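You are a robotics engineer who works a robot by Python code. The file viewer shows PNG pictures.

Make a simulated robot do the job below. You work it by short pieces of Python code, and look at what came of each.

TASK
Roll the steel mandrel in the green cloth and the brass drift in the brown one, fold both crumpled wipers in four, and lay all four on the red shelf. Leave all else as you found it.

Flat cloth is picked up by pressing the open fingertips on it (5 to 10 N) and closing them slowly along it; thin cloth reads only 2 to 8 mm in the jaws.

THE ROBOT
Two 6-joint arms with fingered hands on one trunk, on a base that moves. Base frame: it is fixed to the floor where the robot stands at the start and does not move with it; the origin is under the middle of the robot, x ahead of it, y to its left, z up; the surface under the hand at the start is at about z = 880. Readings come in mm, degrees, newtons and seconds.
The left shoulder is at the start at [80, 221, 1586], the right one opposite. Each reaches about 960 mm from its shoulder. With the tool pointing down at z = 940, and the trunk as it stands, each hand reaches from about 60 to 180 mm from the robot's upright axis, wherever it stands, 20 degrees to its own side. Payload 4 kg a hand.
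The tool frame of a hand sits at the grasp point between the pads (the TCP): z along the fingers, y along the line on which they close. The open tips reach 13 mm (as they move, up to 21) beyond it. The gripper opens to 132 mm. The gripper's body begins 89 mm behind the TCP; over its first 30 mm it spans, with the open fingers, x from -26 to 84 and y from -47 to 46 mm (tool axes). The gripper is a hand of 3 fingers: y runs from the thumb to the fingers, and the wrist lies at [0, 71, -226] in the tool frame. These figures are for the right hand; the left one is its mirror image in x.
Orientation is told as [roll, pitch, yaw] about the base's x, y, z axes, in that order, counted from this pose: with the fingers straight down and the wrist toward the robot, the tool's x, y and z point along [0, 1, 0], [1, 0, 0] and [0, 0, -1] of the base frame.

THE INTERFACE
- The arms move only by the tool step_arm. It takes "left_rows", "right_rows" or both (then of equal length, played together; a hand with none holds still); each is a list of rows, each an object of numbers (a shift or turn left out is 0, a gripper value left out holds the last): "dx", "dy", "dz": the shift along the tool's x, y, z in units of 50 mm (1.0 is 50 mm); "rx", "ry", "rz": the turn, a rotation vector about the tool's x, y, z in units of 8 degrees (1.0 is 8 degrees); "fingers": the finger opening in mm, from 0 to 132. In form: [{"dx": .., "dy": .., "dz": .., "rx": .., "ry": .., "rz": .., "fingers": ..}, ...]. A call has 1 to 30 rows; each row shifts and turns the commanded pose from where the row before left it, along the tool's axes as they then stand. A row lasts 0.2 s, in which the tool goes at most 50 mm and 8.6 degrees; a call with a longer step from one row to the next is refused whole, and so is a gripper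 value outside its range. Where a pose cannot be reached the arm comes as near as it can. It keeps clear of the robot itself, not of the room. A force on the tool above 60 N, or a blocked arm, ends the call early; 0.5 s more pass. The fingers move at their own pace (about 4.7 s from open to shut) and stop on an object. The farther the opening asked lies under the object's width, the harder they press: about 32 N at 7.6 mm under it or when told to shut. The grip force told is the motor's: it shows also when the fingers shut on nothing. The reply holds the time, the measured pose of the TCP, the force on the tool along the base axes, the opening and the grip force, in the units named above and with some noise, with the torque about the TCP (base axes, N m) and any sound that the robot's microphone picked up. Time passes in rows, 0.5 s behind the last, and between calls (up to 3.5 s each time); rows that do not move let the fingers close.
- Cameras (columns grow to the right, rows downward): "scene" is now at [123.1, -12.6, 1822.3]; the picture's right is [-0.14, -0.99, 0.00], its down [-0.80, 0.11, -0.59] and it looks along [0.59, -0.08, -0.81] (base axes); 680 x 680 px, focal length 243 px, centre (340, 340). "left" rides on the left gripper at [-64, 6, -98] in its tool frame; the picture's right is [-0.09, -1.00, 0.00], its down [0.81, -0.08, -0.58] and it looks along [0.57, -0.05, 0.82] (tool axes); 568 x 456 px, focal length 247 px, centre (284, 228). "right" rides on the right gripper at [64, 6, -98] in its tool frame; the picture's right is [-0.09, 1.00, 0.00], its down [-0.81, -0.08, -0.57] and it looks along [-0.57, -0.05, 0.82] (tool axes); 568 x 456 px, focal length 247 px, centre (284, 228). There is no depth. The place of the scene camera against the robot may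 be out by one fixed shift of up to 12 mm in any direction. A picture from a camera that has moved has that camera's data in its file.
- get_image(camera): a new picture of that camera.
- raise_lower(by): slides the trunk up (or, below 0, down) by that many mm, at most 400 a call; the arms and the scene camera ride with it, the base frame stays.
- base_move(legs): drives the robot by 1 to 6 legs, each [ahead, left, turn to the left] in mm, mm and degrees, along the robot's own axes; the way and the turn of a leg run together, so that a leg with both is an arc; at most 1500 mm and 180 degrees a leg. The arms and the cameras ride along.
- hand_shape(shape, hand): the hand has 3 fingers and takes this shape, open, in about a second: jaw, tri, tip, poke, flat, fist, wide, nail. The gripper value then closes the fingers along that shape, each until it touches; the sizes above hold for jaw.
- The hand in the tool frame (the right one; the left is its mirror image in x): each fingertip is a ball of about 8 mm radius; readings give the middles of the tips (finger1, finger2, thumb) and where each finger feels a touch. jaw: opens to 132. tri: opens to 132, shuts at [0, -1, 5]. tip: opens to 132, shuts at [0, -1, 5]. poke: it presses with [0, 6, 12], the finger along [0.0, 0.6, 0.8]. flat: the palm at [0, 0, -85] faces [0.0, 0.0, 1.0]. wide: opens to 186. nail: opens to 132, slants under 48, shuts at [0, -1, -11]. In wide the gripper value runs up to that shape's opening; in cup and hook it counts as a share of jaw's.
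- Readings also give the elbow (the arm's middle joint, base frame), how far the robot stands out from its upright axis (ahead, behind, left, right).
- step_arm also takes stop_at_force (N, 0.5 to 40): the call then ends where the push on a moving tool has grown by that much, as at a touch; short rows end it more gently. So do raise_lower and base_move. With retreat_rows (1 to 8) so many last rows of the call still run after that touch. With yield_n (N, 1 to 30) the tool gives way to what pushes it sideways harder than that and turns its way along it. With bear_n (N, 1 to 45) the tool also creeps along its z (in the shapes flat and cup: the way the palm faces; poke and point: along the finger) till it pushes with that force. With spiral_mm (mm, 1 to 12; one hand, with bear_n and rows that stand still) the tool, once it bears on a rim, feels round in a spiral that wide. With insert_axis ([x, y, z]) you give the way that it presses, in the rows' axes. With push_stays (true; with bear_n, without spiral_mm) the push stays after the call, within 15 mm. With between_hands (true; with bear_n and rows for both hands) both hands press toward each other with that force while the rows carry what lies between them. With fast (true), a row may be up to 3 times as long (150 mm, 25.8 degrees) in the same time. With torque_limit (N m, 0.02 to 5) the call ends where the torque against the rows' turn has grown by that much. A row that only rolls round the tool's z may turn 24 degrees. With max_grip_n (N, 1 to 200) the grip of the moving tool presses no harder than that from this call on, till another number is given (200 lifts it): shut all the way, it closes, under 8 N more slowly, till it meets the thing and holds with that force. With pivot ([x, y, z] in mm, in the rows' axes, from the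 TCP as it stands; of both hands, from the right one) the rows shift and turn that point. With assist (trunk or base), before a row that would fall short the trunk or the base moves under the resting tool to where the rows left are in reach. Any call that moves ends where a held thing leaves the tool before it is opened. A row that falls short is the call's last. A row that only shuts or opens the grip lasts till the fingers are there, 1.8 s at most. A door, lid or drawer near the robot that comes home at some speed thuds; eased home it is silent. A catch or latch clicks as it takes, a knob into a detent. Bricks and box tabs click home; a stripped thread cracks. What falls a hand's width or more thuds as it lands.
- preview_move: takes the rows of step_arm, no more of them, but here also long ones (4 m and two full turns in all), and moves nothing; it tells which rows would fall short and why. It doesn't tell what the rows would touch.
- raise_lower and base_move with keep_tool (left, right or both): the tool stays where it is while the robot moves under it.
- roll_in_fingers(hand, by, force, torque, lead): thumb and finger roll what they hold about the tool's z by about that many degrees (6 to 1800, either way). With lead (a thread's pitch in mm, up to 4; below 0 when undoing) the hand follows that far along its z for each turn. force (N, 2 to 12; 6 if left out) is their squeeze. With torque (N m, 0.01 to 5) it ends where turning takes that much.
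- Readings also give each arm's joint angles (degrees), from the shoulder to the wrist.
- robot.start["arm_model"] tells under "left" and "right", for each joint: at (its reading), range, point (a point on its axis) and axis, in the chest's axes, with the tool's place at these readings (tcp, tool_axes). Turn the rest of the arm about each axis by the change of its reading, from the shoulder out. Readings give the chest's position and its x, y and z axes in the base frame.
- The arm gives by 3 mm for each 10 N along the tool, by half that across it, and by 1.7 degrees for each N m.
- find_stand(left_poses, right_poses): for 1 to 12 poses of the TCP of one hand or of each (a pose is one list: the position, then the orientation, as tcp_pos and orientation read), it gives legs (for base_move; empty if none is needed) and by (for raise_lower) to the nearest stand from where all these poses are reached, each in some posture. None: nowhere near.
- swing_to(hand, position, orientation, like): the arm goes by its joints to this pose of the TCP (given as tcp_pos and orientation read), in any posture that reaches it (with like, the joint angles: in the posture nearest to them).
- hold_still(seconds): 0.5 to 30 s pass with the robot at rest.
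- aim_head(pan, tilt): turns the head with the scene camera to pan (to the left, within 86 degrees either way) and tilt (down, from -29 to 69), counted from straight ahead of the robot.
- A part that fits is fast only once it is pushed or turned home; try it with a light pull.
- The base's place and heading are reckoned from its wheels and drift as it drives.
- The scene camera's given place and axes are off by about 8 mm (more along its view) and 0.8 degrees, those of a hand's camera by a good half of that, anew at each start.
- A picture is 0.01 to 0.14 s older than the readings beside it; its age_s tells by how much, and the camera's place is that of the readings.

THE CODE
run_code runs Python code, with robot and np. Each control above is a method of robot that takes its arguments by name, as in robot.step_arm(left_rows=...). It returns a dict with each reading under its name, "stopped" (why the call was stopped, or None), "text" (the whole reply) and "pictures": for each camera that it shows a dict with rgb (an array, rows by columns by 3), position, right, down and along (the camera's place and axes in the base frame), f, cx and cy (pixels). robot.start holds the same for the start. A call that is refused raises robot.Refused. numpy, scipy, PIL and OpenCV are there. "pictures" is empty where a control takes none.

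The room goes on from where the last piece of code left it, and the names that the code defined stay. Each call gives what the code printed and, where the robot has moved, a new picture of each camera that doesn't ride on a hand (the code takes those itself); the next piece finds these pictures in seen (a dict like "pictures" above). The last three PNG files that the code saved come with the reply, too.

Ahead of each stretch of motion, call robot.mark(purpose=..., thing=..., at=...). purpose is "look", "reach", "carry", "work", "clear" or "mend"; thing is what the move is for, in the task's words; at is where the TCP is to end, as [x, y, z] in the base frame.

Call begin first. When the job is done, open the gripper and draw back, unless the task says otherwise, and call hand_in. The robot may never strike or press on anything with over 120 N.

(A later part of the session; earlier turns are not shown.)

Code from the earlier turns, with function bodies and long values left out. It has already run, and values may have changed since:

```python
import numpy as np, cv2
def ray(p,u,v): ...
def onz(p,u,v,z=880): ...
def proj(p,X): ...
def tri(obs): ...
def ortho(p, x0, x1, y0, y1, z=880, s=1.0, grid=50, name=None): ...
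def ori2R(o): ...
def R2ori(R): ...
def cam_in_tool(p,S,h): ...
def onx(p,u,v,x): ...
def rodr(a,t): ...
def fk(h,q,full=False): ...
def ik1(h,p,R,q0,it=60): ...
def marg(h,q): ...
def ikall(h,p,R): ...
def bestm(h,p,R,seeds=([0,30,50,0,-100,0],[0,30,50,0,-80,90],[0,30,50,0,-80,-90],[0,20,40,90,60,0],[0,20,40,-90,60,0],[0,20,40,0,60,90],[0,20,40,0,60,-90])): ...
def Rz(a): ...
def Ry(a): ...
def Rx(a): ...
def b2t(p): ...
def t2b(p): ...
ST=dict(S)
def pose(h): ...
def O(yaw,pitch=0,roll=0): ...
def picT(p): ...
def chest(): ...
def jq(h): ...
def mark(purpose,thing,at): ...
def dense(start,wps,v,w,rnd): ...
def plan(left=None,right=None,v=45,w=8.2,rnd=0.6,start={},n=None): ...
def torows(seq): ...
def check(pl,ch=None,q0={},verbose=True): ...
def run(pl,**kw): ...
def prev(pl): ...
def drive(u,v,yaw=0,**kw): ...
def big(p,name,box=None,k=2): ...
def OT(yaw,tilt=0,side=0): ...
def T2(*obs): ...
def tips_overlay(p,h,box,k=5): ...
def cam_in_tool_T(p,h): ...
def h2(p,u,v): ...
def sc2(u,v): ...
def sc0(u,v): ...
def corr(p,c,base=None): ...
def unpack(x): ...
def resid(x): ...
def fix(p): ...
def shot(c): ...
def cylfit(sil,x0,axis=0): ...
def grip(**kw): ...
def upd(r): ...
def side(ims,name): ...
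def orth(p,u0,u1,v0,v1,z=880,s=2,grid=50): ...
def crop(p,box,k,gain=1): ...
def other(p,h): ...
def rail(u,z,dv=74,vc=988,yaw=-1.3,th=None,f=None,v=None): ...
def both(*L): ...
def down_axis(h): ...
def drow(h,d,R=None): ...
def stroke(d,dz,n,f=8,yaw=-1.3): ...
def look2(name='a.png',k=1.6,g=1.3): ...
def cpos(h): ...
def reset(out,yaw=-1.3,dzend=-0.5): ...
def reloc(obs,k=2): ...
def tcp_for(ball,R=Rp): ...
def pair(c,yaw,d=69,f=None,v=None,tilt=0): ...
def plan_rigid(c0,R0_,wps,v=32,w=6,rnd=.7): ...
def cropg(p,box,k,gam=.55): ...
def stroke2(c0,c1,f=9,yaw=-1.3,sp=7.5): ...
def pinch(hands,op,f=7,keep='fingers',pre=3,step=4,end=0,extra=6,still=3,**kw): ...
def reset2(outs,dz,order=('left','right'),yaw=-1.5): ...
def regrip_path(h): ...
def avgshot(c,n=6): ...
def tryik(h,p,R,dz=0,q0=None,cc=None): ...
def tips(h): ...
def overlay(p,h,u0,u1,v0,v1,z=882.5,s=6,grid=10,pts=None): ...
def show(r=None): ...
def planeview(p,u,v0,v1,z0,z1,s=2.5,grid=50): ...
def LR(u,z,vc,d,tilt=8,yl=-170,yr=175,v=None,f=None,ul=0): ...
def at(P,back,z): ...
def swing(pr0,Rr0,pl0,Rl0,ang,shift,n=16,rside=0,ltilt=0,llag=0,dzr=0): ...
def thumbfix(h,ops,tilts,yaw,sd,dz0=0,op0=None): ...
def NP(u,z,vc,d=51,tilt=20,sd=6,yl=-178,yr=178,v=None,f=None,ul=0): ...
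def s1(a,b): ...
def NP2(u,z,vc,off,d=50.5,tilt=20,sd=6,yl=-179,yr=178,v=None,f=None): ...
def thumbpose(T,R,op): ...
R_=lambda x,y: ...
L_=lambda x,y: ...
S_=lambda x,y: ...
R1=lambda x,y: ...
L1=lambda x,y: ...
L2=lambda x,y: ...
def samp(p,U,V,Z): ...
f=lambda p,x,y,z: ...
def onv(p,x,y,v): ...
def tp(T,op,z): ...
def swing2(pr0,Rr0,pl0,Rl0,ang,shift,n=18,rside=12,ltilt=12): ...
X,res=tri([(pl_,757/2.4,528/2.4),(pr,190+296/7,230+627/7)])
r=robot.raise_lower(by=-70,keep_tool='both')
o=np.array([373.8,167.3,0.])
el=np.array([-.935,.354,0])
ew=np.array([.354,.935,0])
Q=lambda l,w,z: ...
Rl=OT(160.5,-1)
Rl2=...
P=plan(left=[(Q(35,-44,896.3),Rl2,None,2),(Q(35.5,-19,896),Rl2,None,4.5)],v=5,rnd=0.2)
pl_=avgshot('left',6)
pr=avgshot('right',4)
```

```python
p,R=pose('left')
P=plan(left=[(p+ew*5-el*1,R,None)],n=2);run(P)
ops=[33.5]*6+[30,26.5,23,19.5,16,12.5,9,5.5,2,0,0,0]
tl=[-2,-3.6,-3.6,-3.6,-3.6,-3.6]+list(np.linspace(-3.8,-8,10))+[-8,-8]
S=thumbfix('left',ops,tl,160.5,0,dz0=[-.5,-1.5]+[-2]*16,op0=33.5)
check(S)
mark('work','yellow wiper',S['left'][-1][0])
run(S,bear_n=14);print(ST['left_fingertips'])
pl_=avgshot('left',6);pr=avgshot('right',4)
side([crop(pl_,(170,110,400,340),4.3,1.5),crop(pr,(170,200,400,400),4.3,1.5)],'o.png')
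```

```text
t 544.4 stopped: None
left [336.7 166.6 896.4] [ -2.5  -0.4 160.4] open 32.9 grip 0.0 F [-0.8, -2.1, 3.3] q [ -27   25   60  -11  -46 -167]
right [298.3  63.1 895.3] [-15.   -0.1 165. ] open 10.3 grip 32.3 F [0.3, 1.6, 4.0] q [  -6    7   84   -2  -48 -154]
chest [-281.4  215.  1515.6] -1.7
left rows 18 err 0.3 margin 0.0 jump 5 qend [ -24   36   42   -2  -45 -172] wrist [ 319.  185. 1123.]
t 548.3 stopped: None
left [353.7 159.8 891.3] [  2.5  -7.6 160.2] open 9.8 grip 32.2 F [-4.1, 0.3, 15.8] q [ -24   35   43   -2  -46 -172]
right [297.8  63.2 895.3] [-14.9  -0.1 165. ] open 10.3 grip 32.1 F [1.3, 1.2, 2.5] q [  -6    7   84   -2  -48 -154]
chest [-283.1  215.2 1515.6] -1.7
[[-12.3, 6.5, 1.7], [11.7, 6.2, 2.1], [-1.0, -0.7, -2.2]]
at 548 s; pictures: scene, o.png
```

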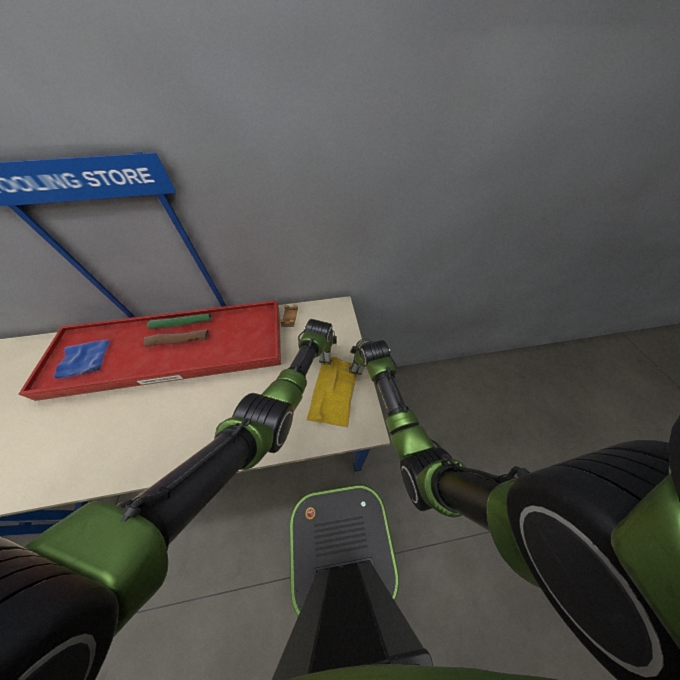

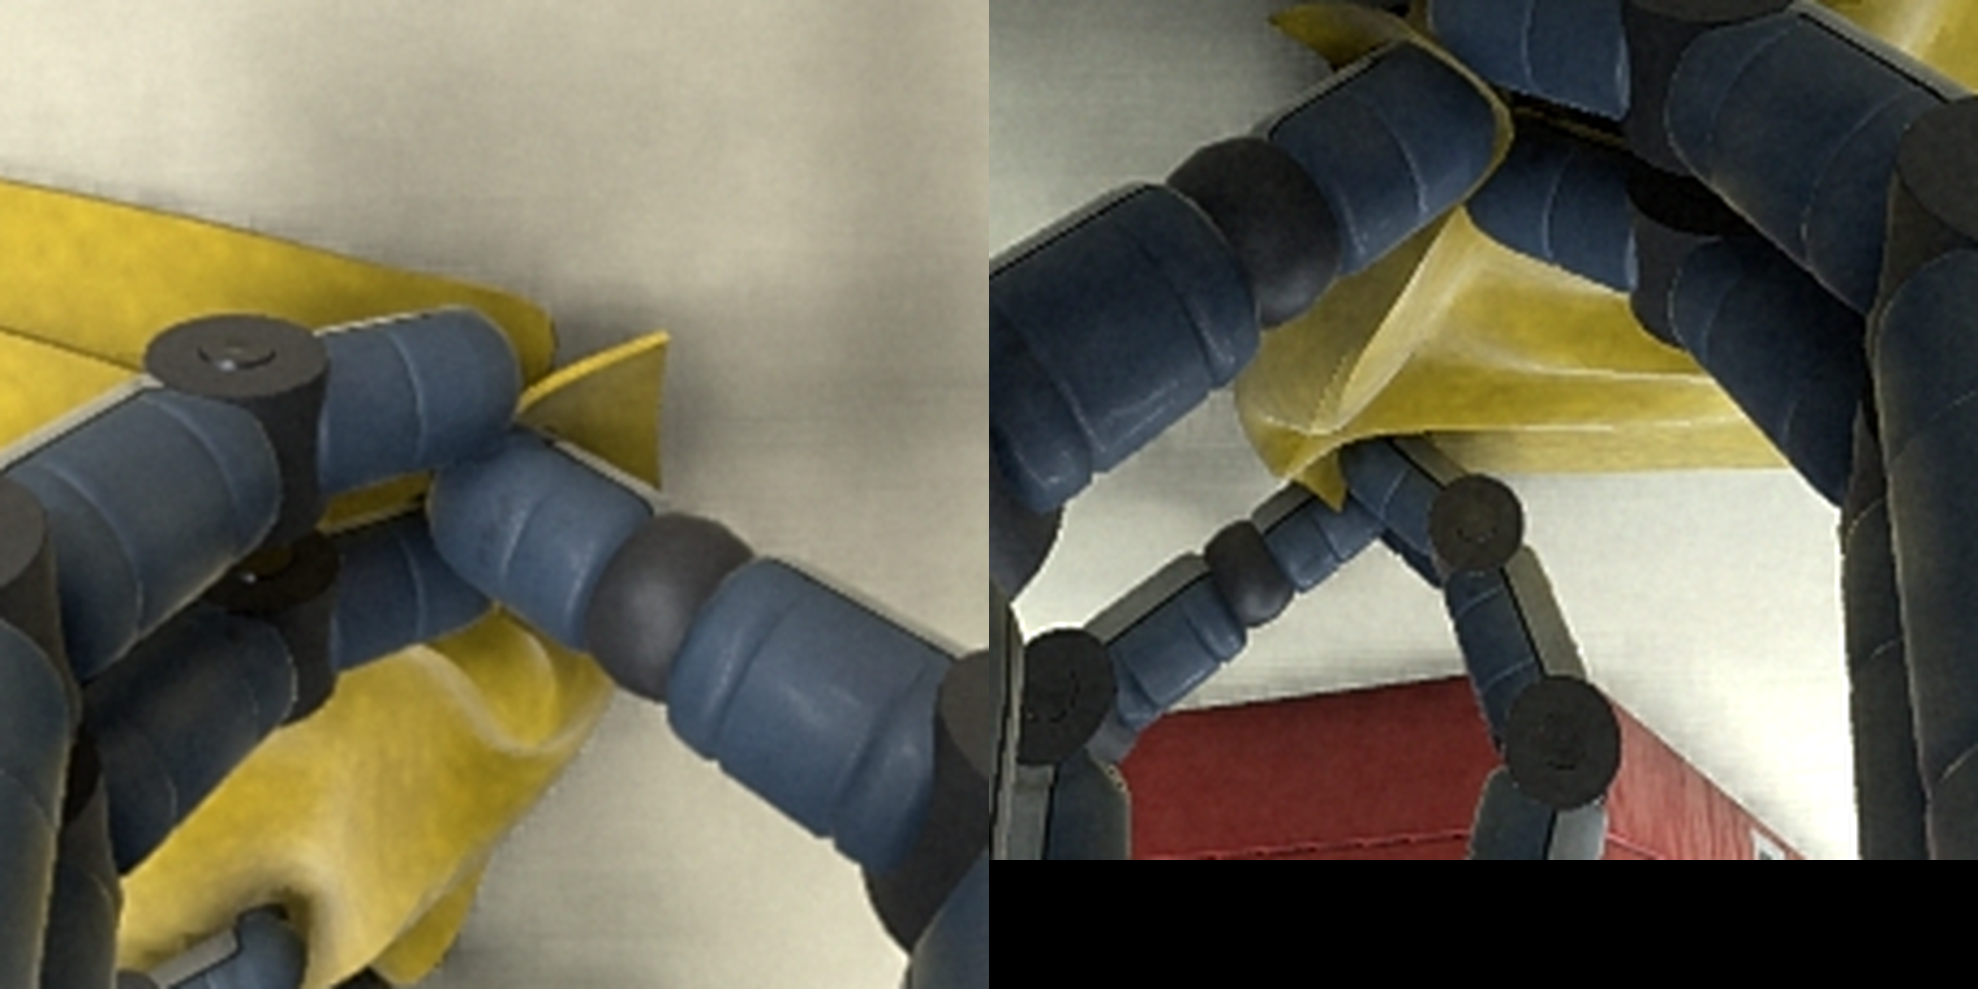

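```python
mark('carry','yellow wiper',[335,170,1060])
r=robot.raise_lower(by=70);show(r)
P=plan(**both(NP(320,1010,120,53,4,7,170,170,ul=14),NP(320,1065,135,53,8,7,178,175,ul=2)),v=18)
check(P);print([round(np.linalg.norm(a[0]-b[0])) for a,b in zip(P['left'],P['right'])])
pl_=avgshot('left',4);pr=avgshot('right',4)
side([crop(pl_,(100,90,420,380),3,1.4),crop(pr,(160,90,480,380),3,1.4)],'o.png')
```

```text
t 549.7 stopped: None
left [353.6 160.4 954.2] [  2.5  -7.7 160.2] open 6.1 grip 31.7 F [-0.2, 0.4, 0.0] q [ -24   35   43   -2  -45 -172]
right [298.   63.1 963.4] [-15.   -0.2 165.1] open 6.0 grip 14.5 F [0.2, 0.6, -0.4] q [  -6    7   84   -2  -48 -154]
chest [-279.5  214.7 1585. ] -1.7
left rows 10 err 0.0 margin 0.1 jump 11 qend [ -26   14   89  -17  -57 -148] wrist [ 221.  216. 1272.]
right rows 10 err 0.0 margin 10.7 jump 2 qend [ -11    9   96   -6  -58 -161] wrist [ 217.   62. 1273.]
arm gap 135
[112, 112, 111, 110, 109, 108, 107, 106, 106, 106, 106]
at 550 s; pictures: scene, o.png
```

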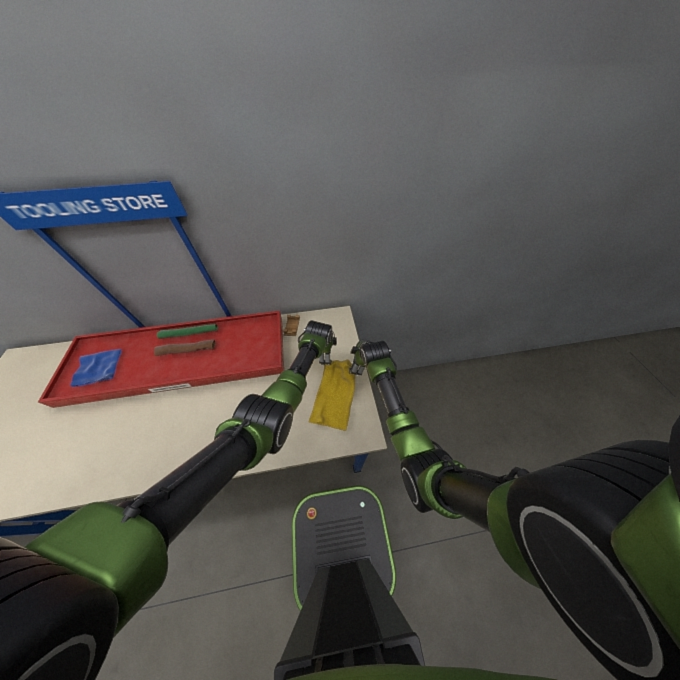

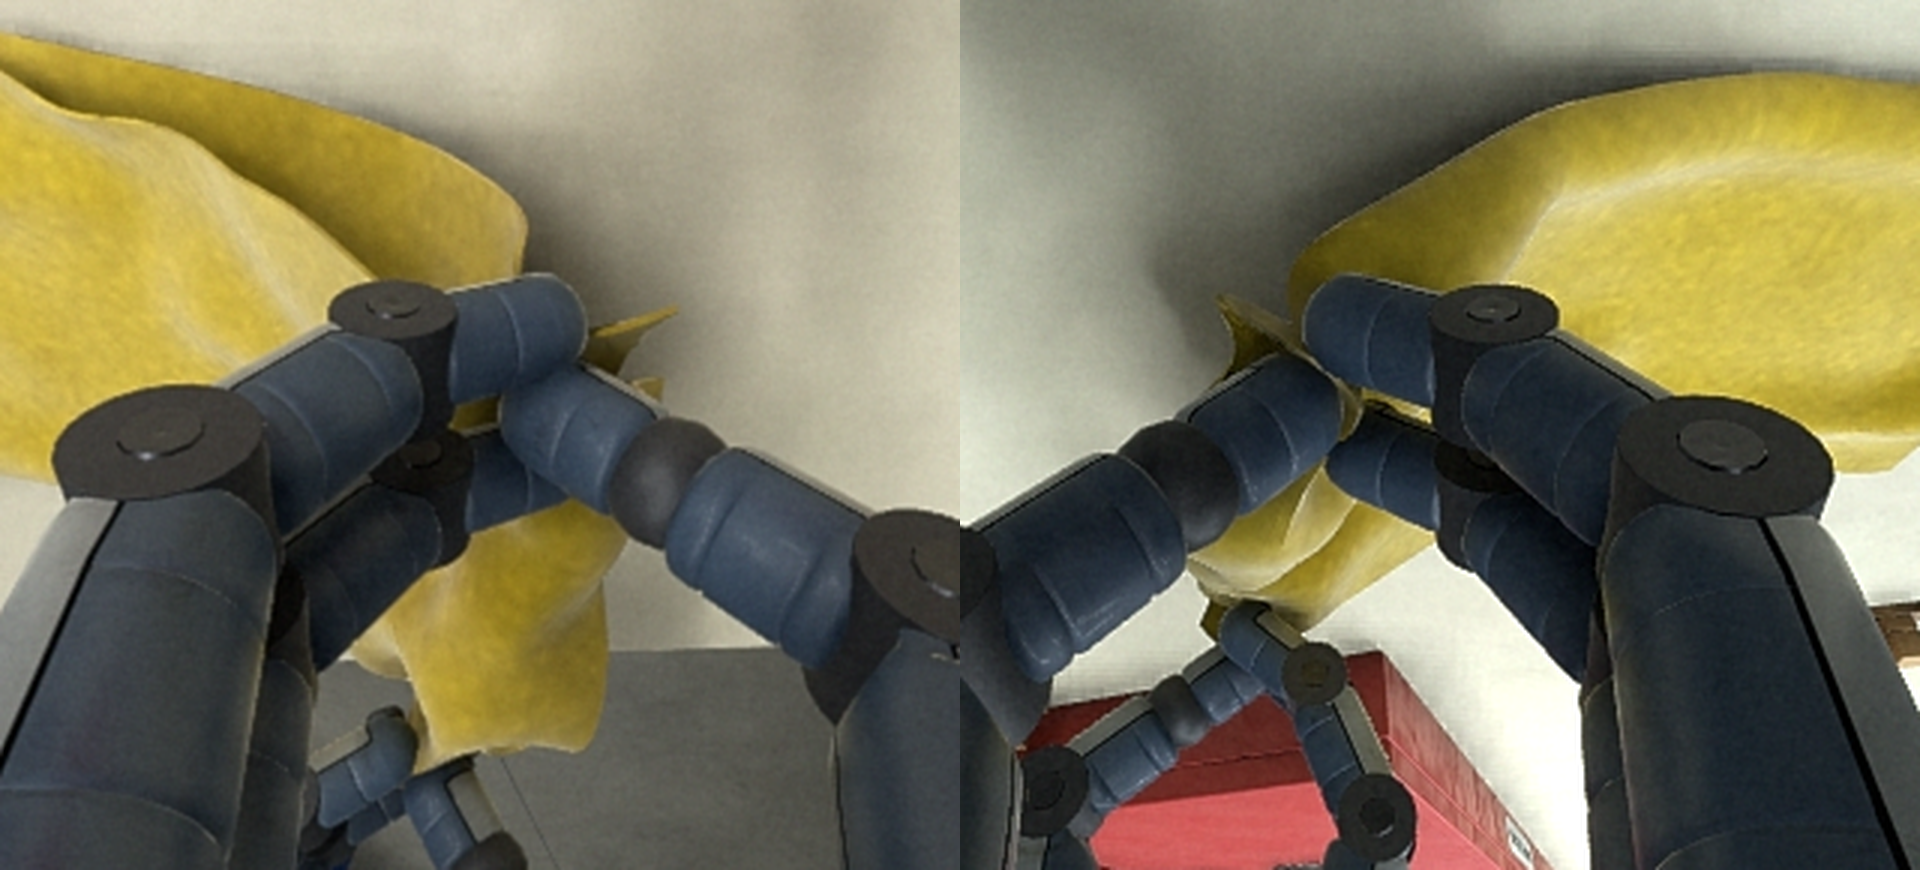

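```python
P=plan(**both(NP(322,1005,120,51,4,8,170,170,ul=14,f=0,v=14),NP(318,1080,140,51,10,7.5,179,175,ul=2,f=0),NP(330,1225,175,51,24,7,-179,178,f=0)),v=26)
check(P);print([round(np.linalg.norm(a[0]-b[0])) for a,b in zip(P['left'],P['right'])])
prev(P)
mark('carry','yellow wiper',[330,226,1225])
run(P)
pl_=avgshot('left',3);pr=avgshot('right',3);ps=avgshot('scene',4)
side([crop(pl_,(100,30,420,380),3,1.4),crop(pr,(160,30,480,380),3,1.4)],'o.png')
crop(ps,(260,270,390,400),8,1.4).save('s.png')
```

```text
left rows 16 err 0.0 margin 0.1 jump 10 qend [ -25   12  113  -24  -66 -151] wrist [ 174.  246. 1396.]
right rows 16 err 0.0 margin 12.5 jump 4 qend [ -18   10  116  -14  -64 -159] wrist [ 174.  105. 1396.]
arm gap 129
[112, 112, 111, 109, 107, 104, 102, 101, 100, 100, 100, 101, 101, 101, 102, 102, 102]
every row is in reach
left fingertips at the last pose, as now bent (base frame): [[836.0, -214.0, 1219.0], [836.0, -238.0, 1225.0], [838.0, -225.0, 1228.0]]
right fingertips at the last pose, as now bent (base frame): [[823.0, -339.0, 1217.0], [825.0, -315.0, 1220.0], [833.0, -329.0, 1227.0]]
t 553.5 stopped: None
left [ 329.2  227.7 1225.4] [   8.2   23.4 -176. ] open 0.0 grip 2.3 F [0.0, -1.3, 1.0] q [ -25   12  115  -23  -67 -151]
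right [ 329.5  124.6 1225.1] [ -8.5  23.5 174.5] open 0.0 grip 3.1 F [-0.1, -0.5, -0.7] q [ -18   10  118  -15  -65 -158]
chest [-280.4  215.5 1584.9] -1.7
at 554 s; pictures: scene, o.png, s.png
```

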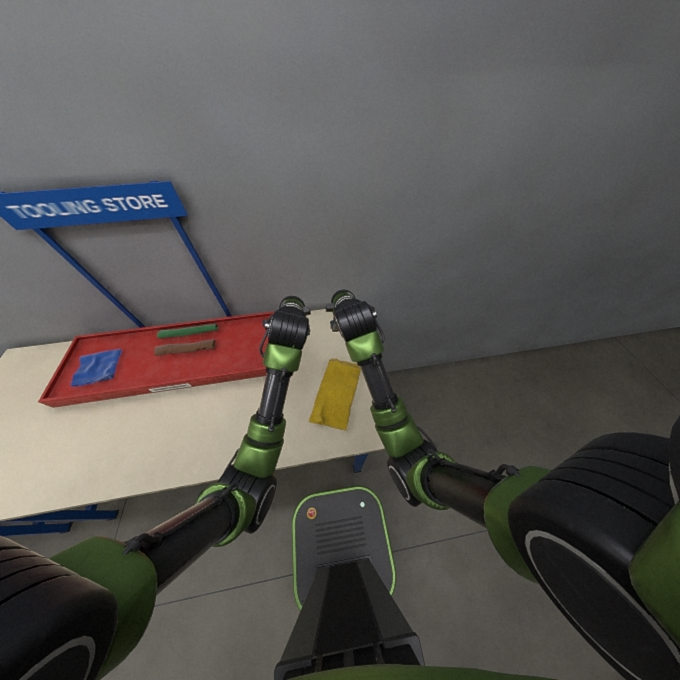

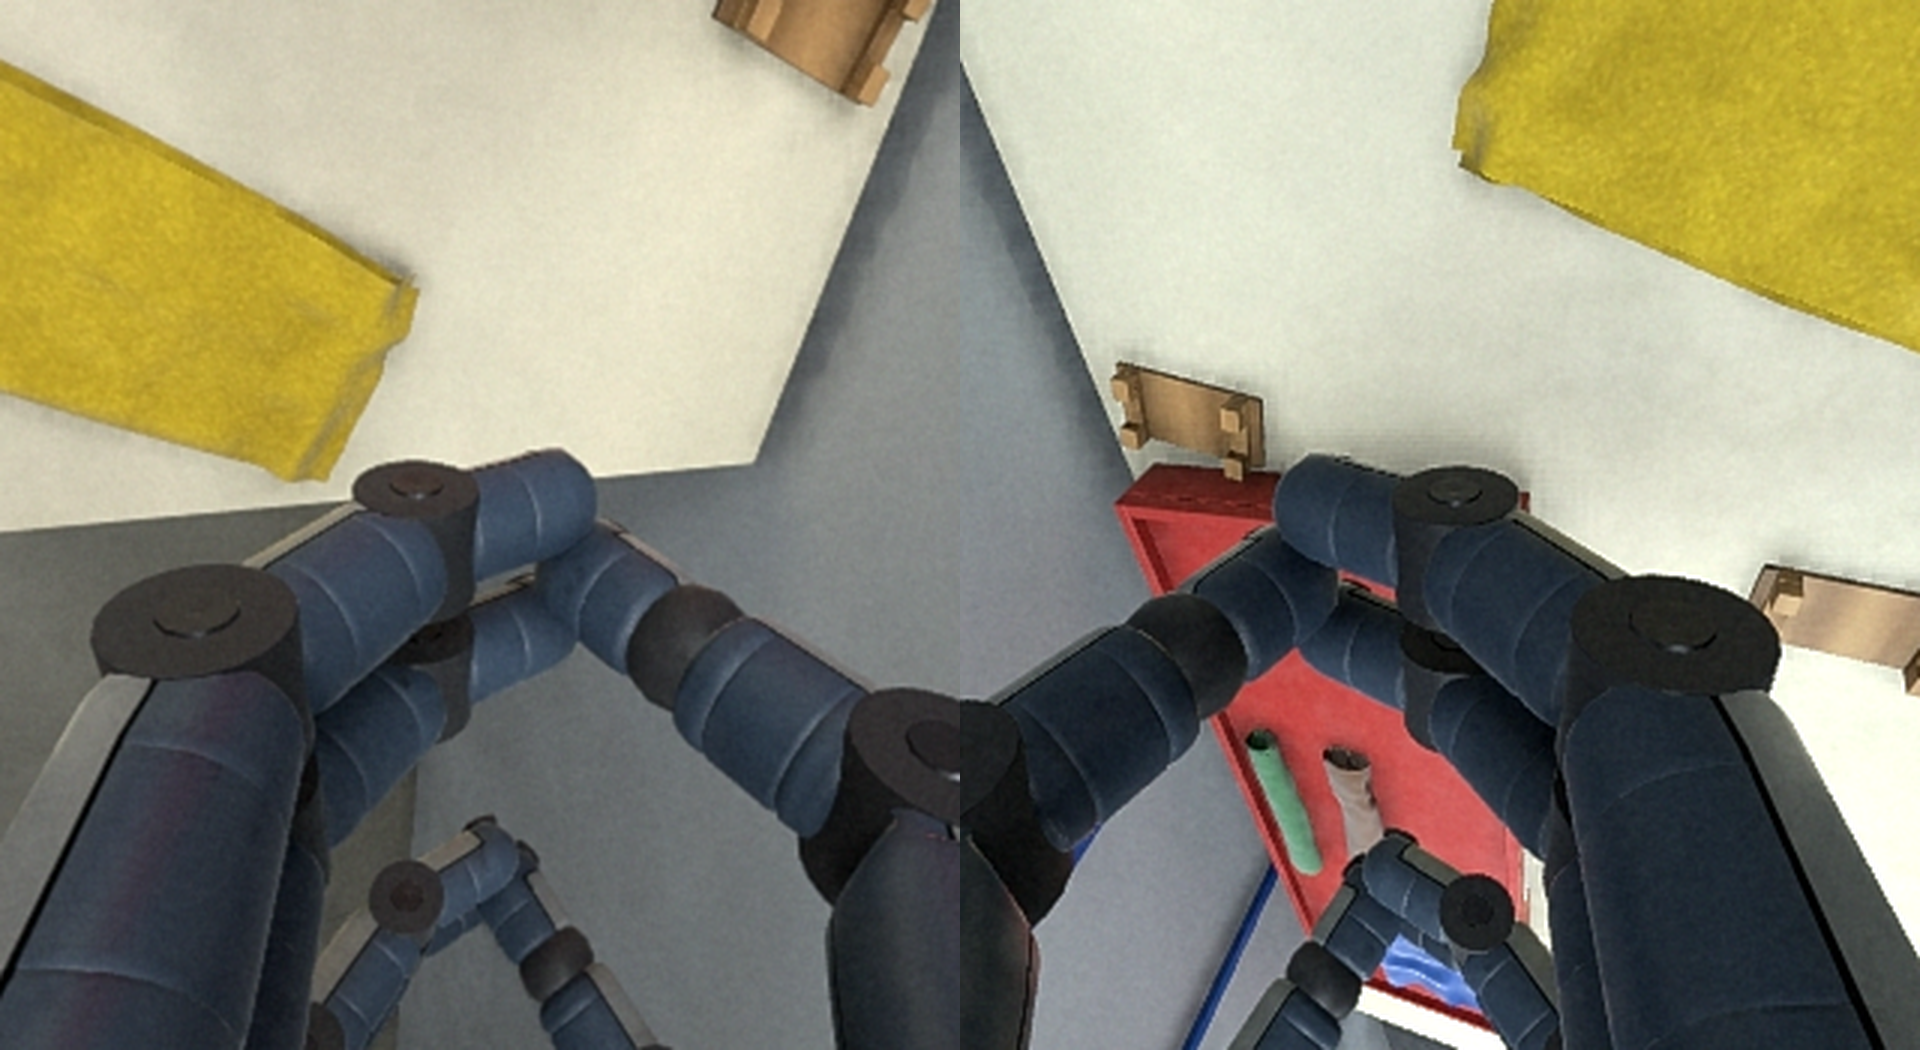

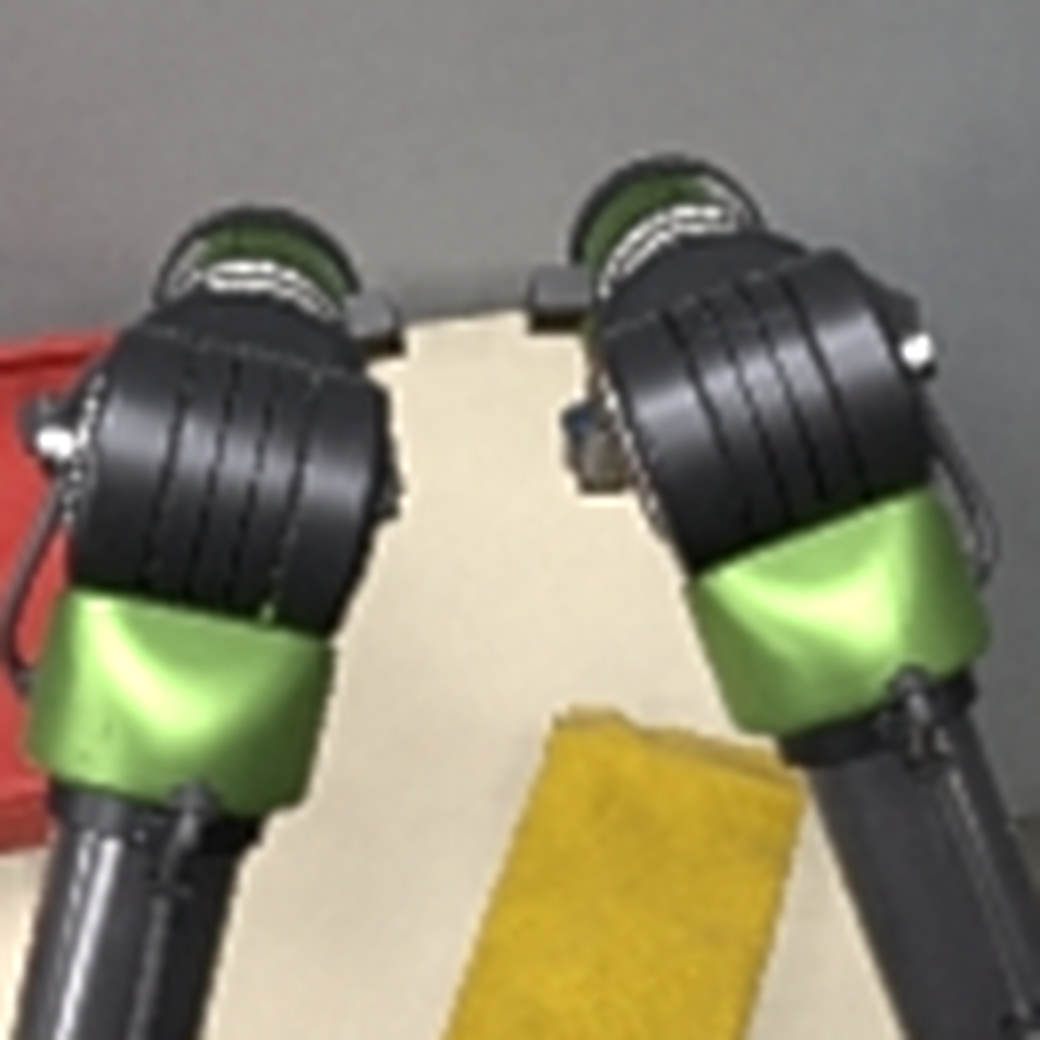

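```python
pl_=avgshot('left',10);pr=avgshot('right',10);ps=avgshot('scene',8)
side([orth(pl_,40,420,0,300,883,3,20),orth(pr,40,420,0,300,883,3,20)],'o.png')
side([crop(pl_,(160,100,260,200),9,1.4),crop(pr,(300,0,400,100),9,1.4)],'l.png')
orth(ps,40,420,0,300,883,3,20).save('s.png')
```

```text
at 554 s; pictures: o.png, l.png, s.png
```

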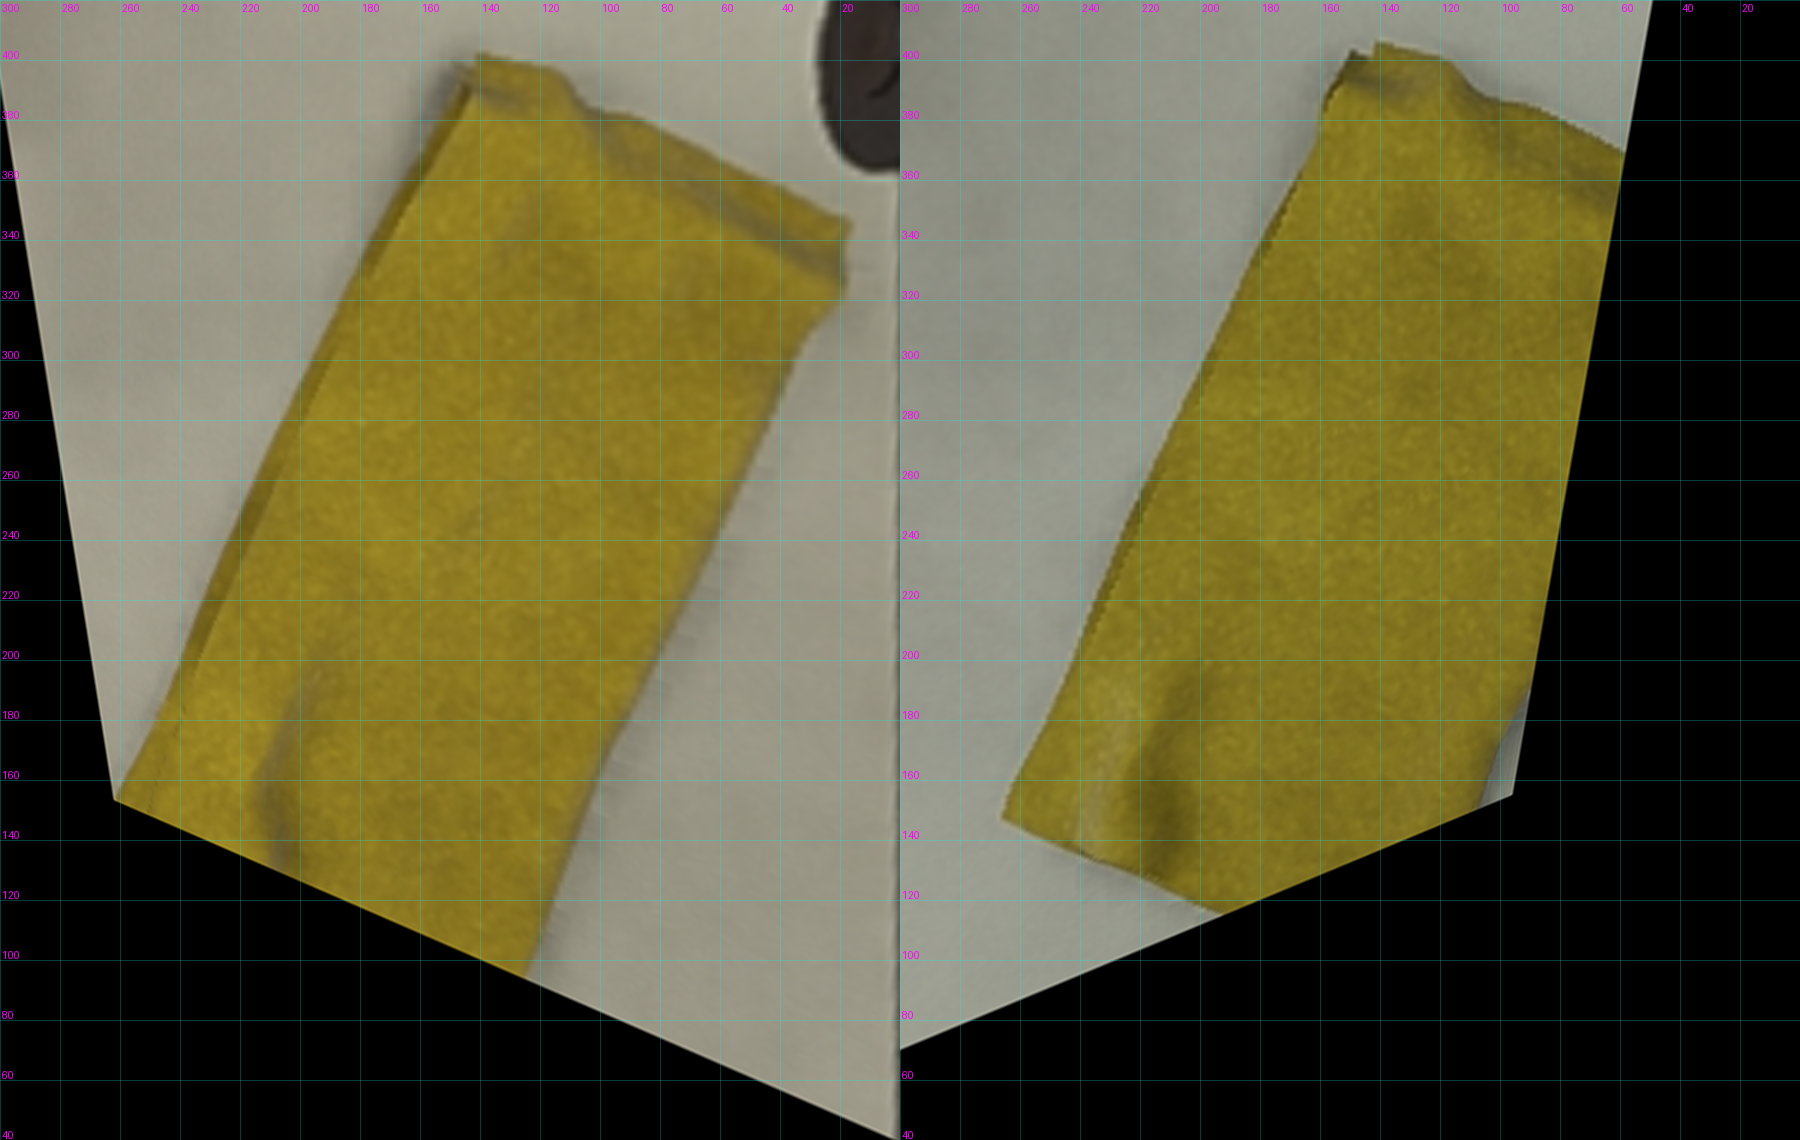

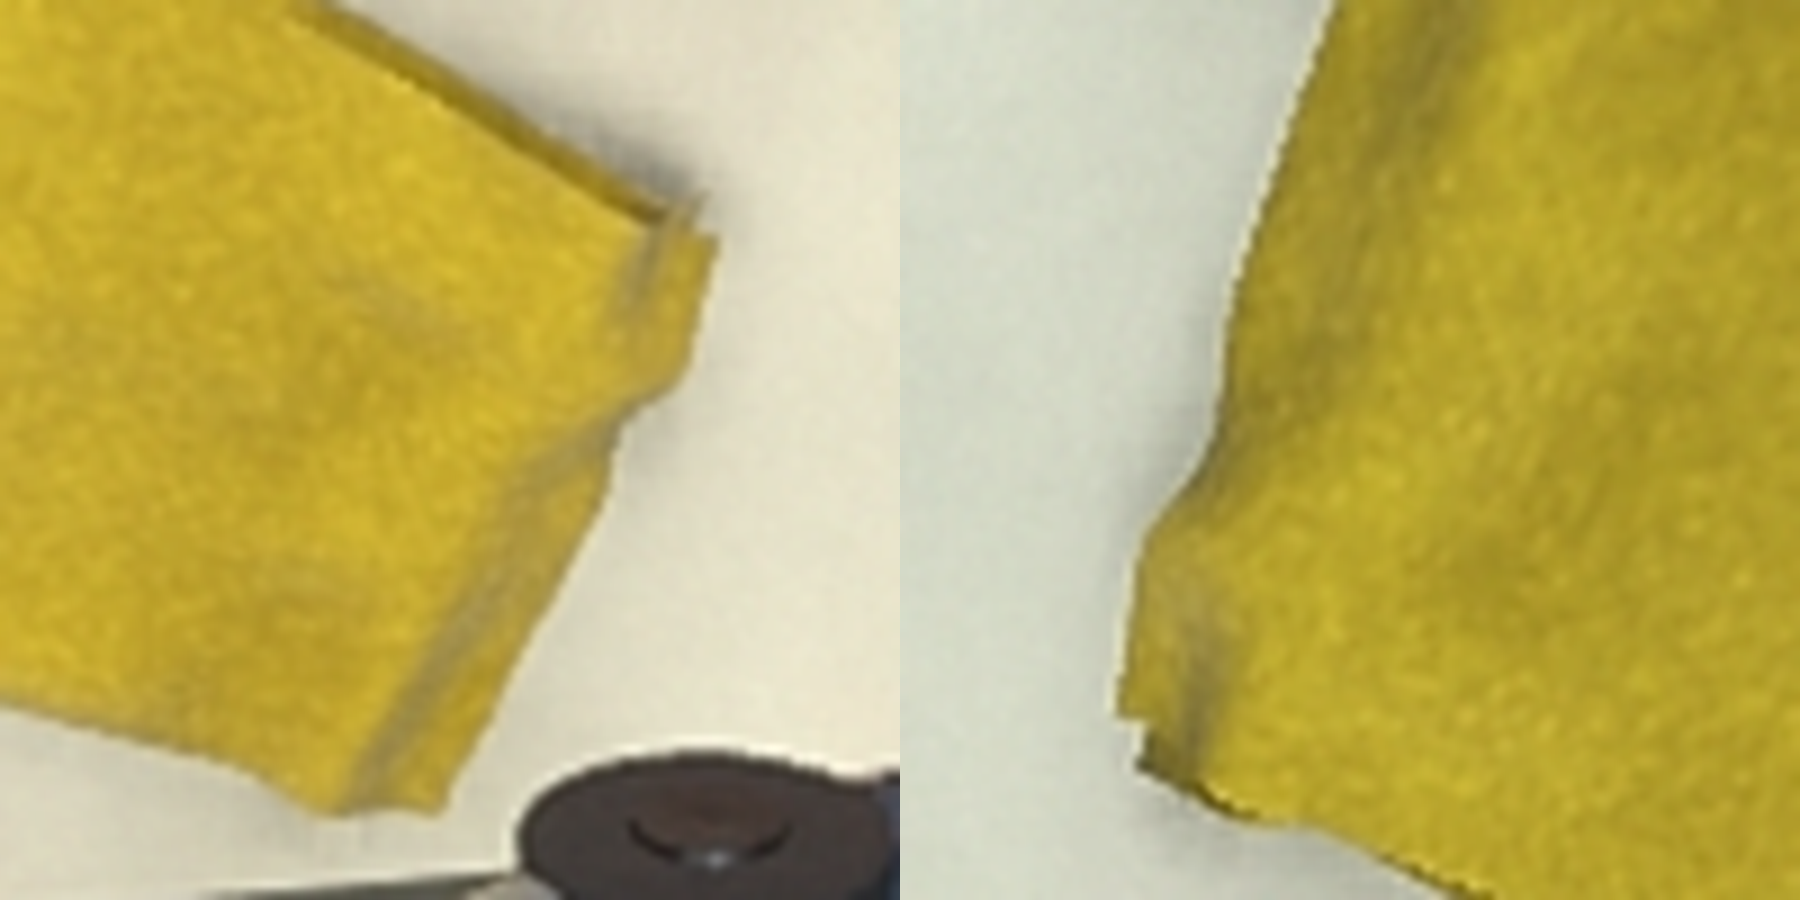

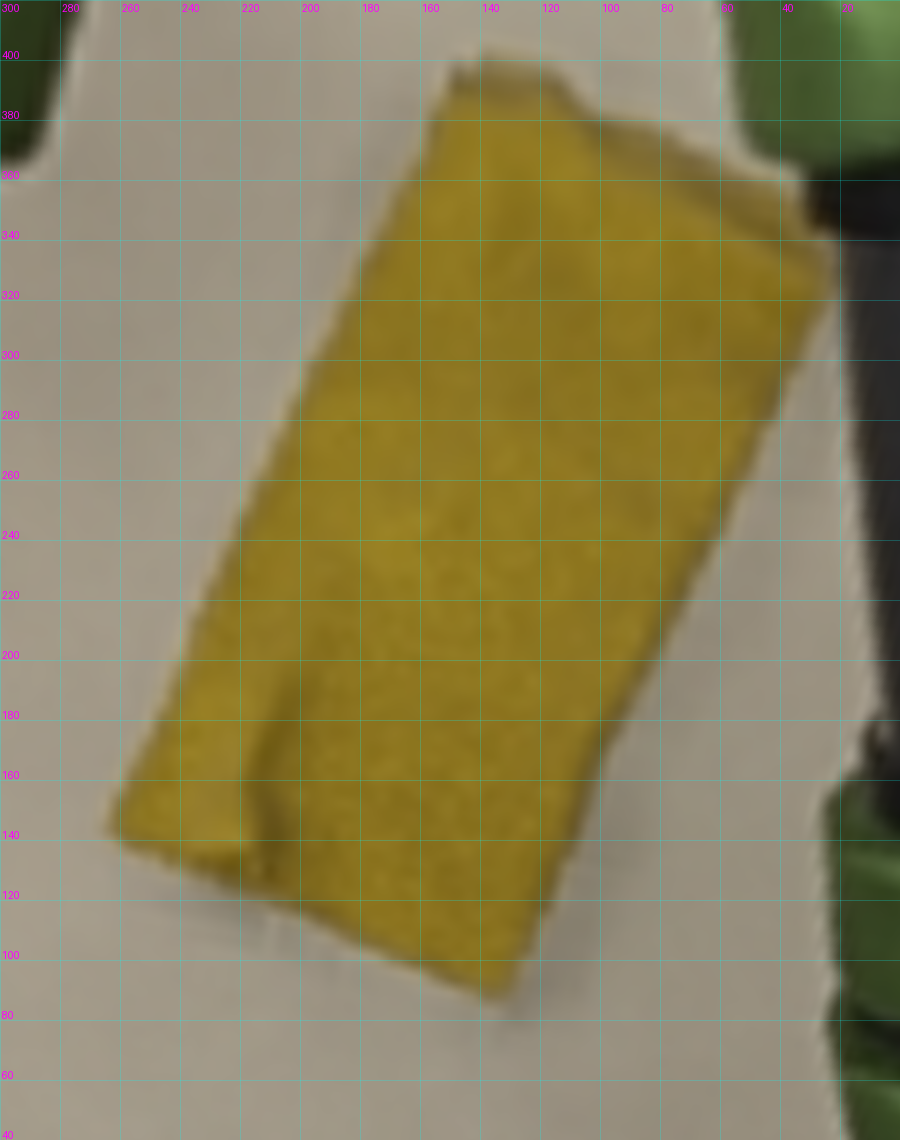

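```python
mark('mend','yellow wiper',[329,47,915])
r=robot.raise_lower(by=-105);show(r)
P=plan(left=[([345,215,1040],OT(174,8,-5),25),([360,200,965],OT(168,0,-5),29)],right=[([322,70,1020],OT(164,8,3),24),([329,47,940],OT(157),26),([329,47,915],OT(157),26,14)],v=28);check(P)
print(tryik('left',[372,148,896],OT(162,-4)),tryik('left',[388,143,893],OT(162,-8)),tryik('left',[388,143,893],OT(165,-8)))
run(P)
pl_=avgshot('left',6);pr=avgshot('right',6)
side([overlay(pl_,'left',310,420,90,200,z=883,s=8),overlay(pr,'right',280,390,-5,105,z=883,s=8)],'o.png')
side([crop(pl_,(200,130,400,330),4.8,1.4),crop(pr,(180,130,380,330),4.8,1.4)],'l.png')
```

```text
t 555.3 stopped: None
left [ 329.4  227.7 1121.4] [   8.2   23.4 -176. ] open 0.0 grip 2.8 F [-0.5, -1.3, 1.8] q [ -25   12  115  -23  -67 -151]
right [ 330.   124.1 1121. ] [ -8.5  23.5 174.5] open 0.0 grip 2.6 F [0.2, 0.0, 0.4] q [ -18   10  118  -15  -65 -159]
chest [-280.2  215.4 1479.9] -1.7
left rows 12 err 0.0 margin 4.6 jump 5 qend [ -20   24   78   -3  -60 -167] wrist [ 291.  234. 1184.]
right rows 12 err 0.0 margin 13.6 jump 6 qend [ -12   16   81  -23  -64 -143] wrist [ 264.   75. 1136.]
arm gap 131
(array([ -25,   35,   48,   -6,  -48, -168]), np.float64(0.0), np.float64(3.9)) (array([ -24,   45,   30,   -3,  -43, -169]), np.float64(0.0), np.float64(2.7)) (array([ -25,   45,   30,   -6,  -43, -165]), np.float64(0.0), np.float64(7.5))
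t 558.2 stopped: None
left [360.9 200.  964.3] [  4.8   1.3 168.3] open 27.8 grip 0.0 F [0.6, -0.1, 1.3] q [ -21   23   80   -4  -61 -167]
right [329.6  47.3 914.2] [ -0.2   0.  157.5] open 26.4 grip 0.0 F [-0.3, -0.3, 0.1] q [ -12   15   83  -22  -65 -144]
chest [-280.   215.2 1480. ] -1.7
at 558 s; pictures: scene, o.png, l.png
```

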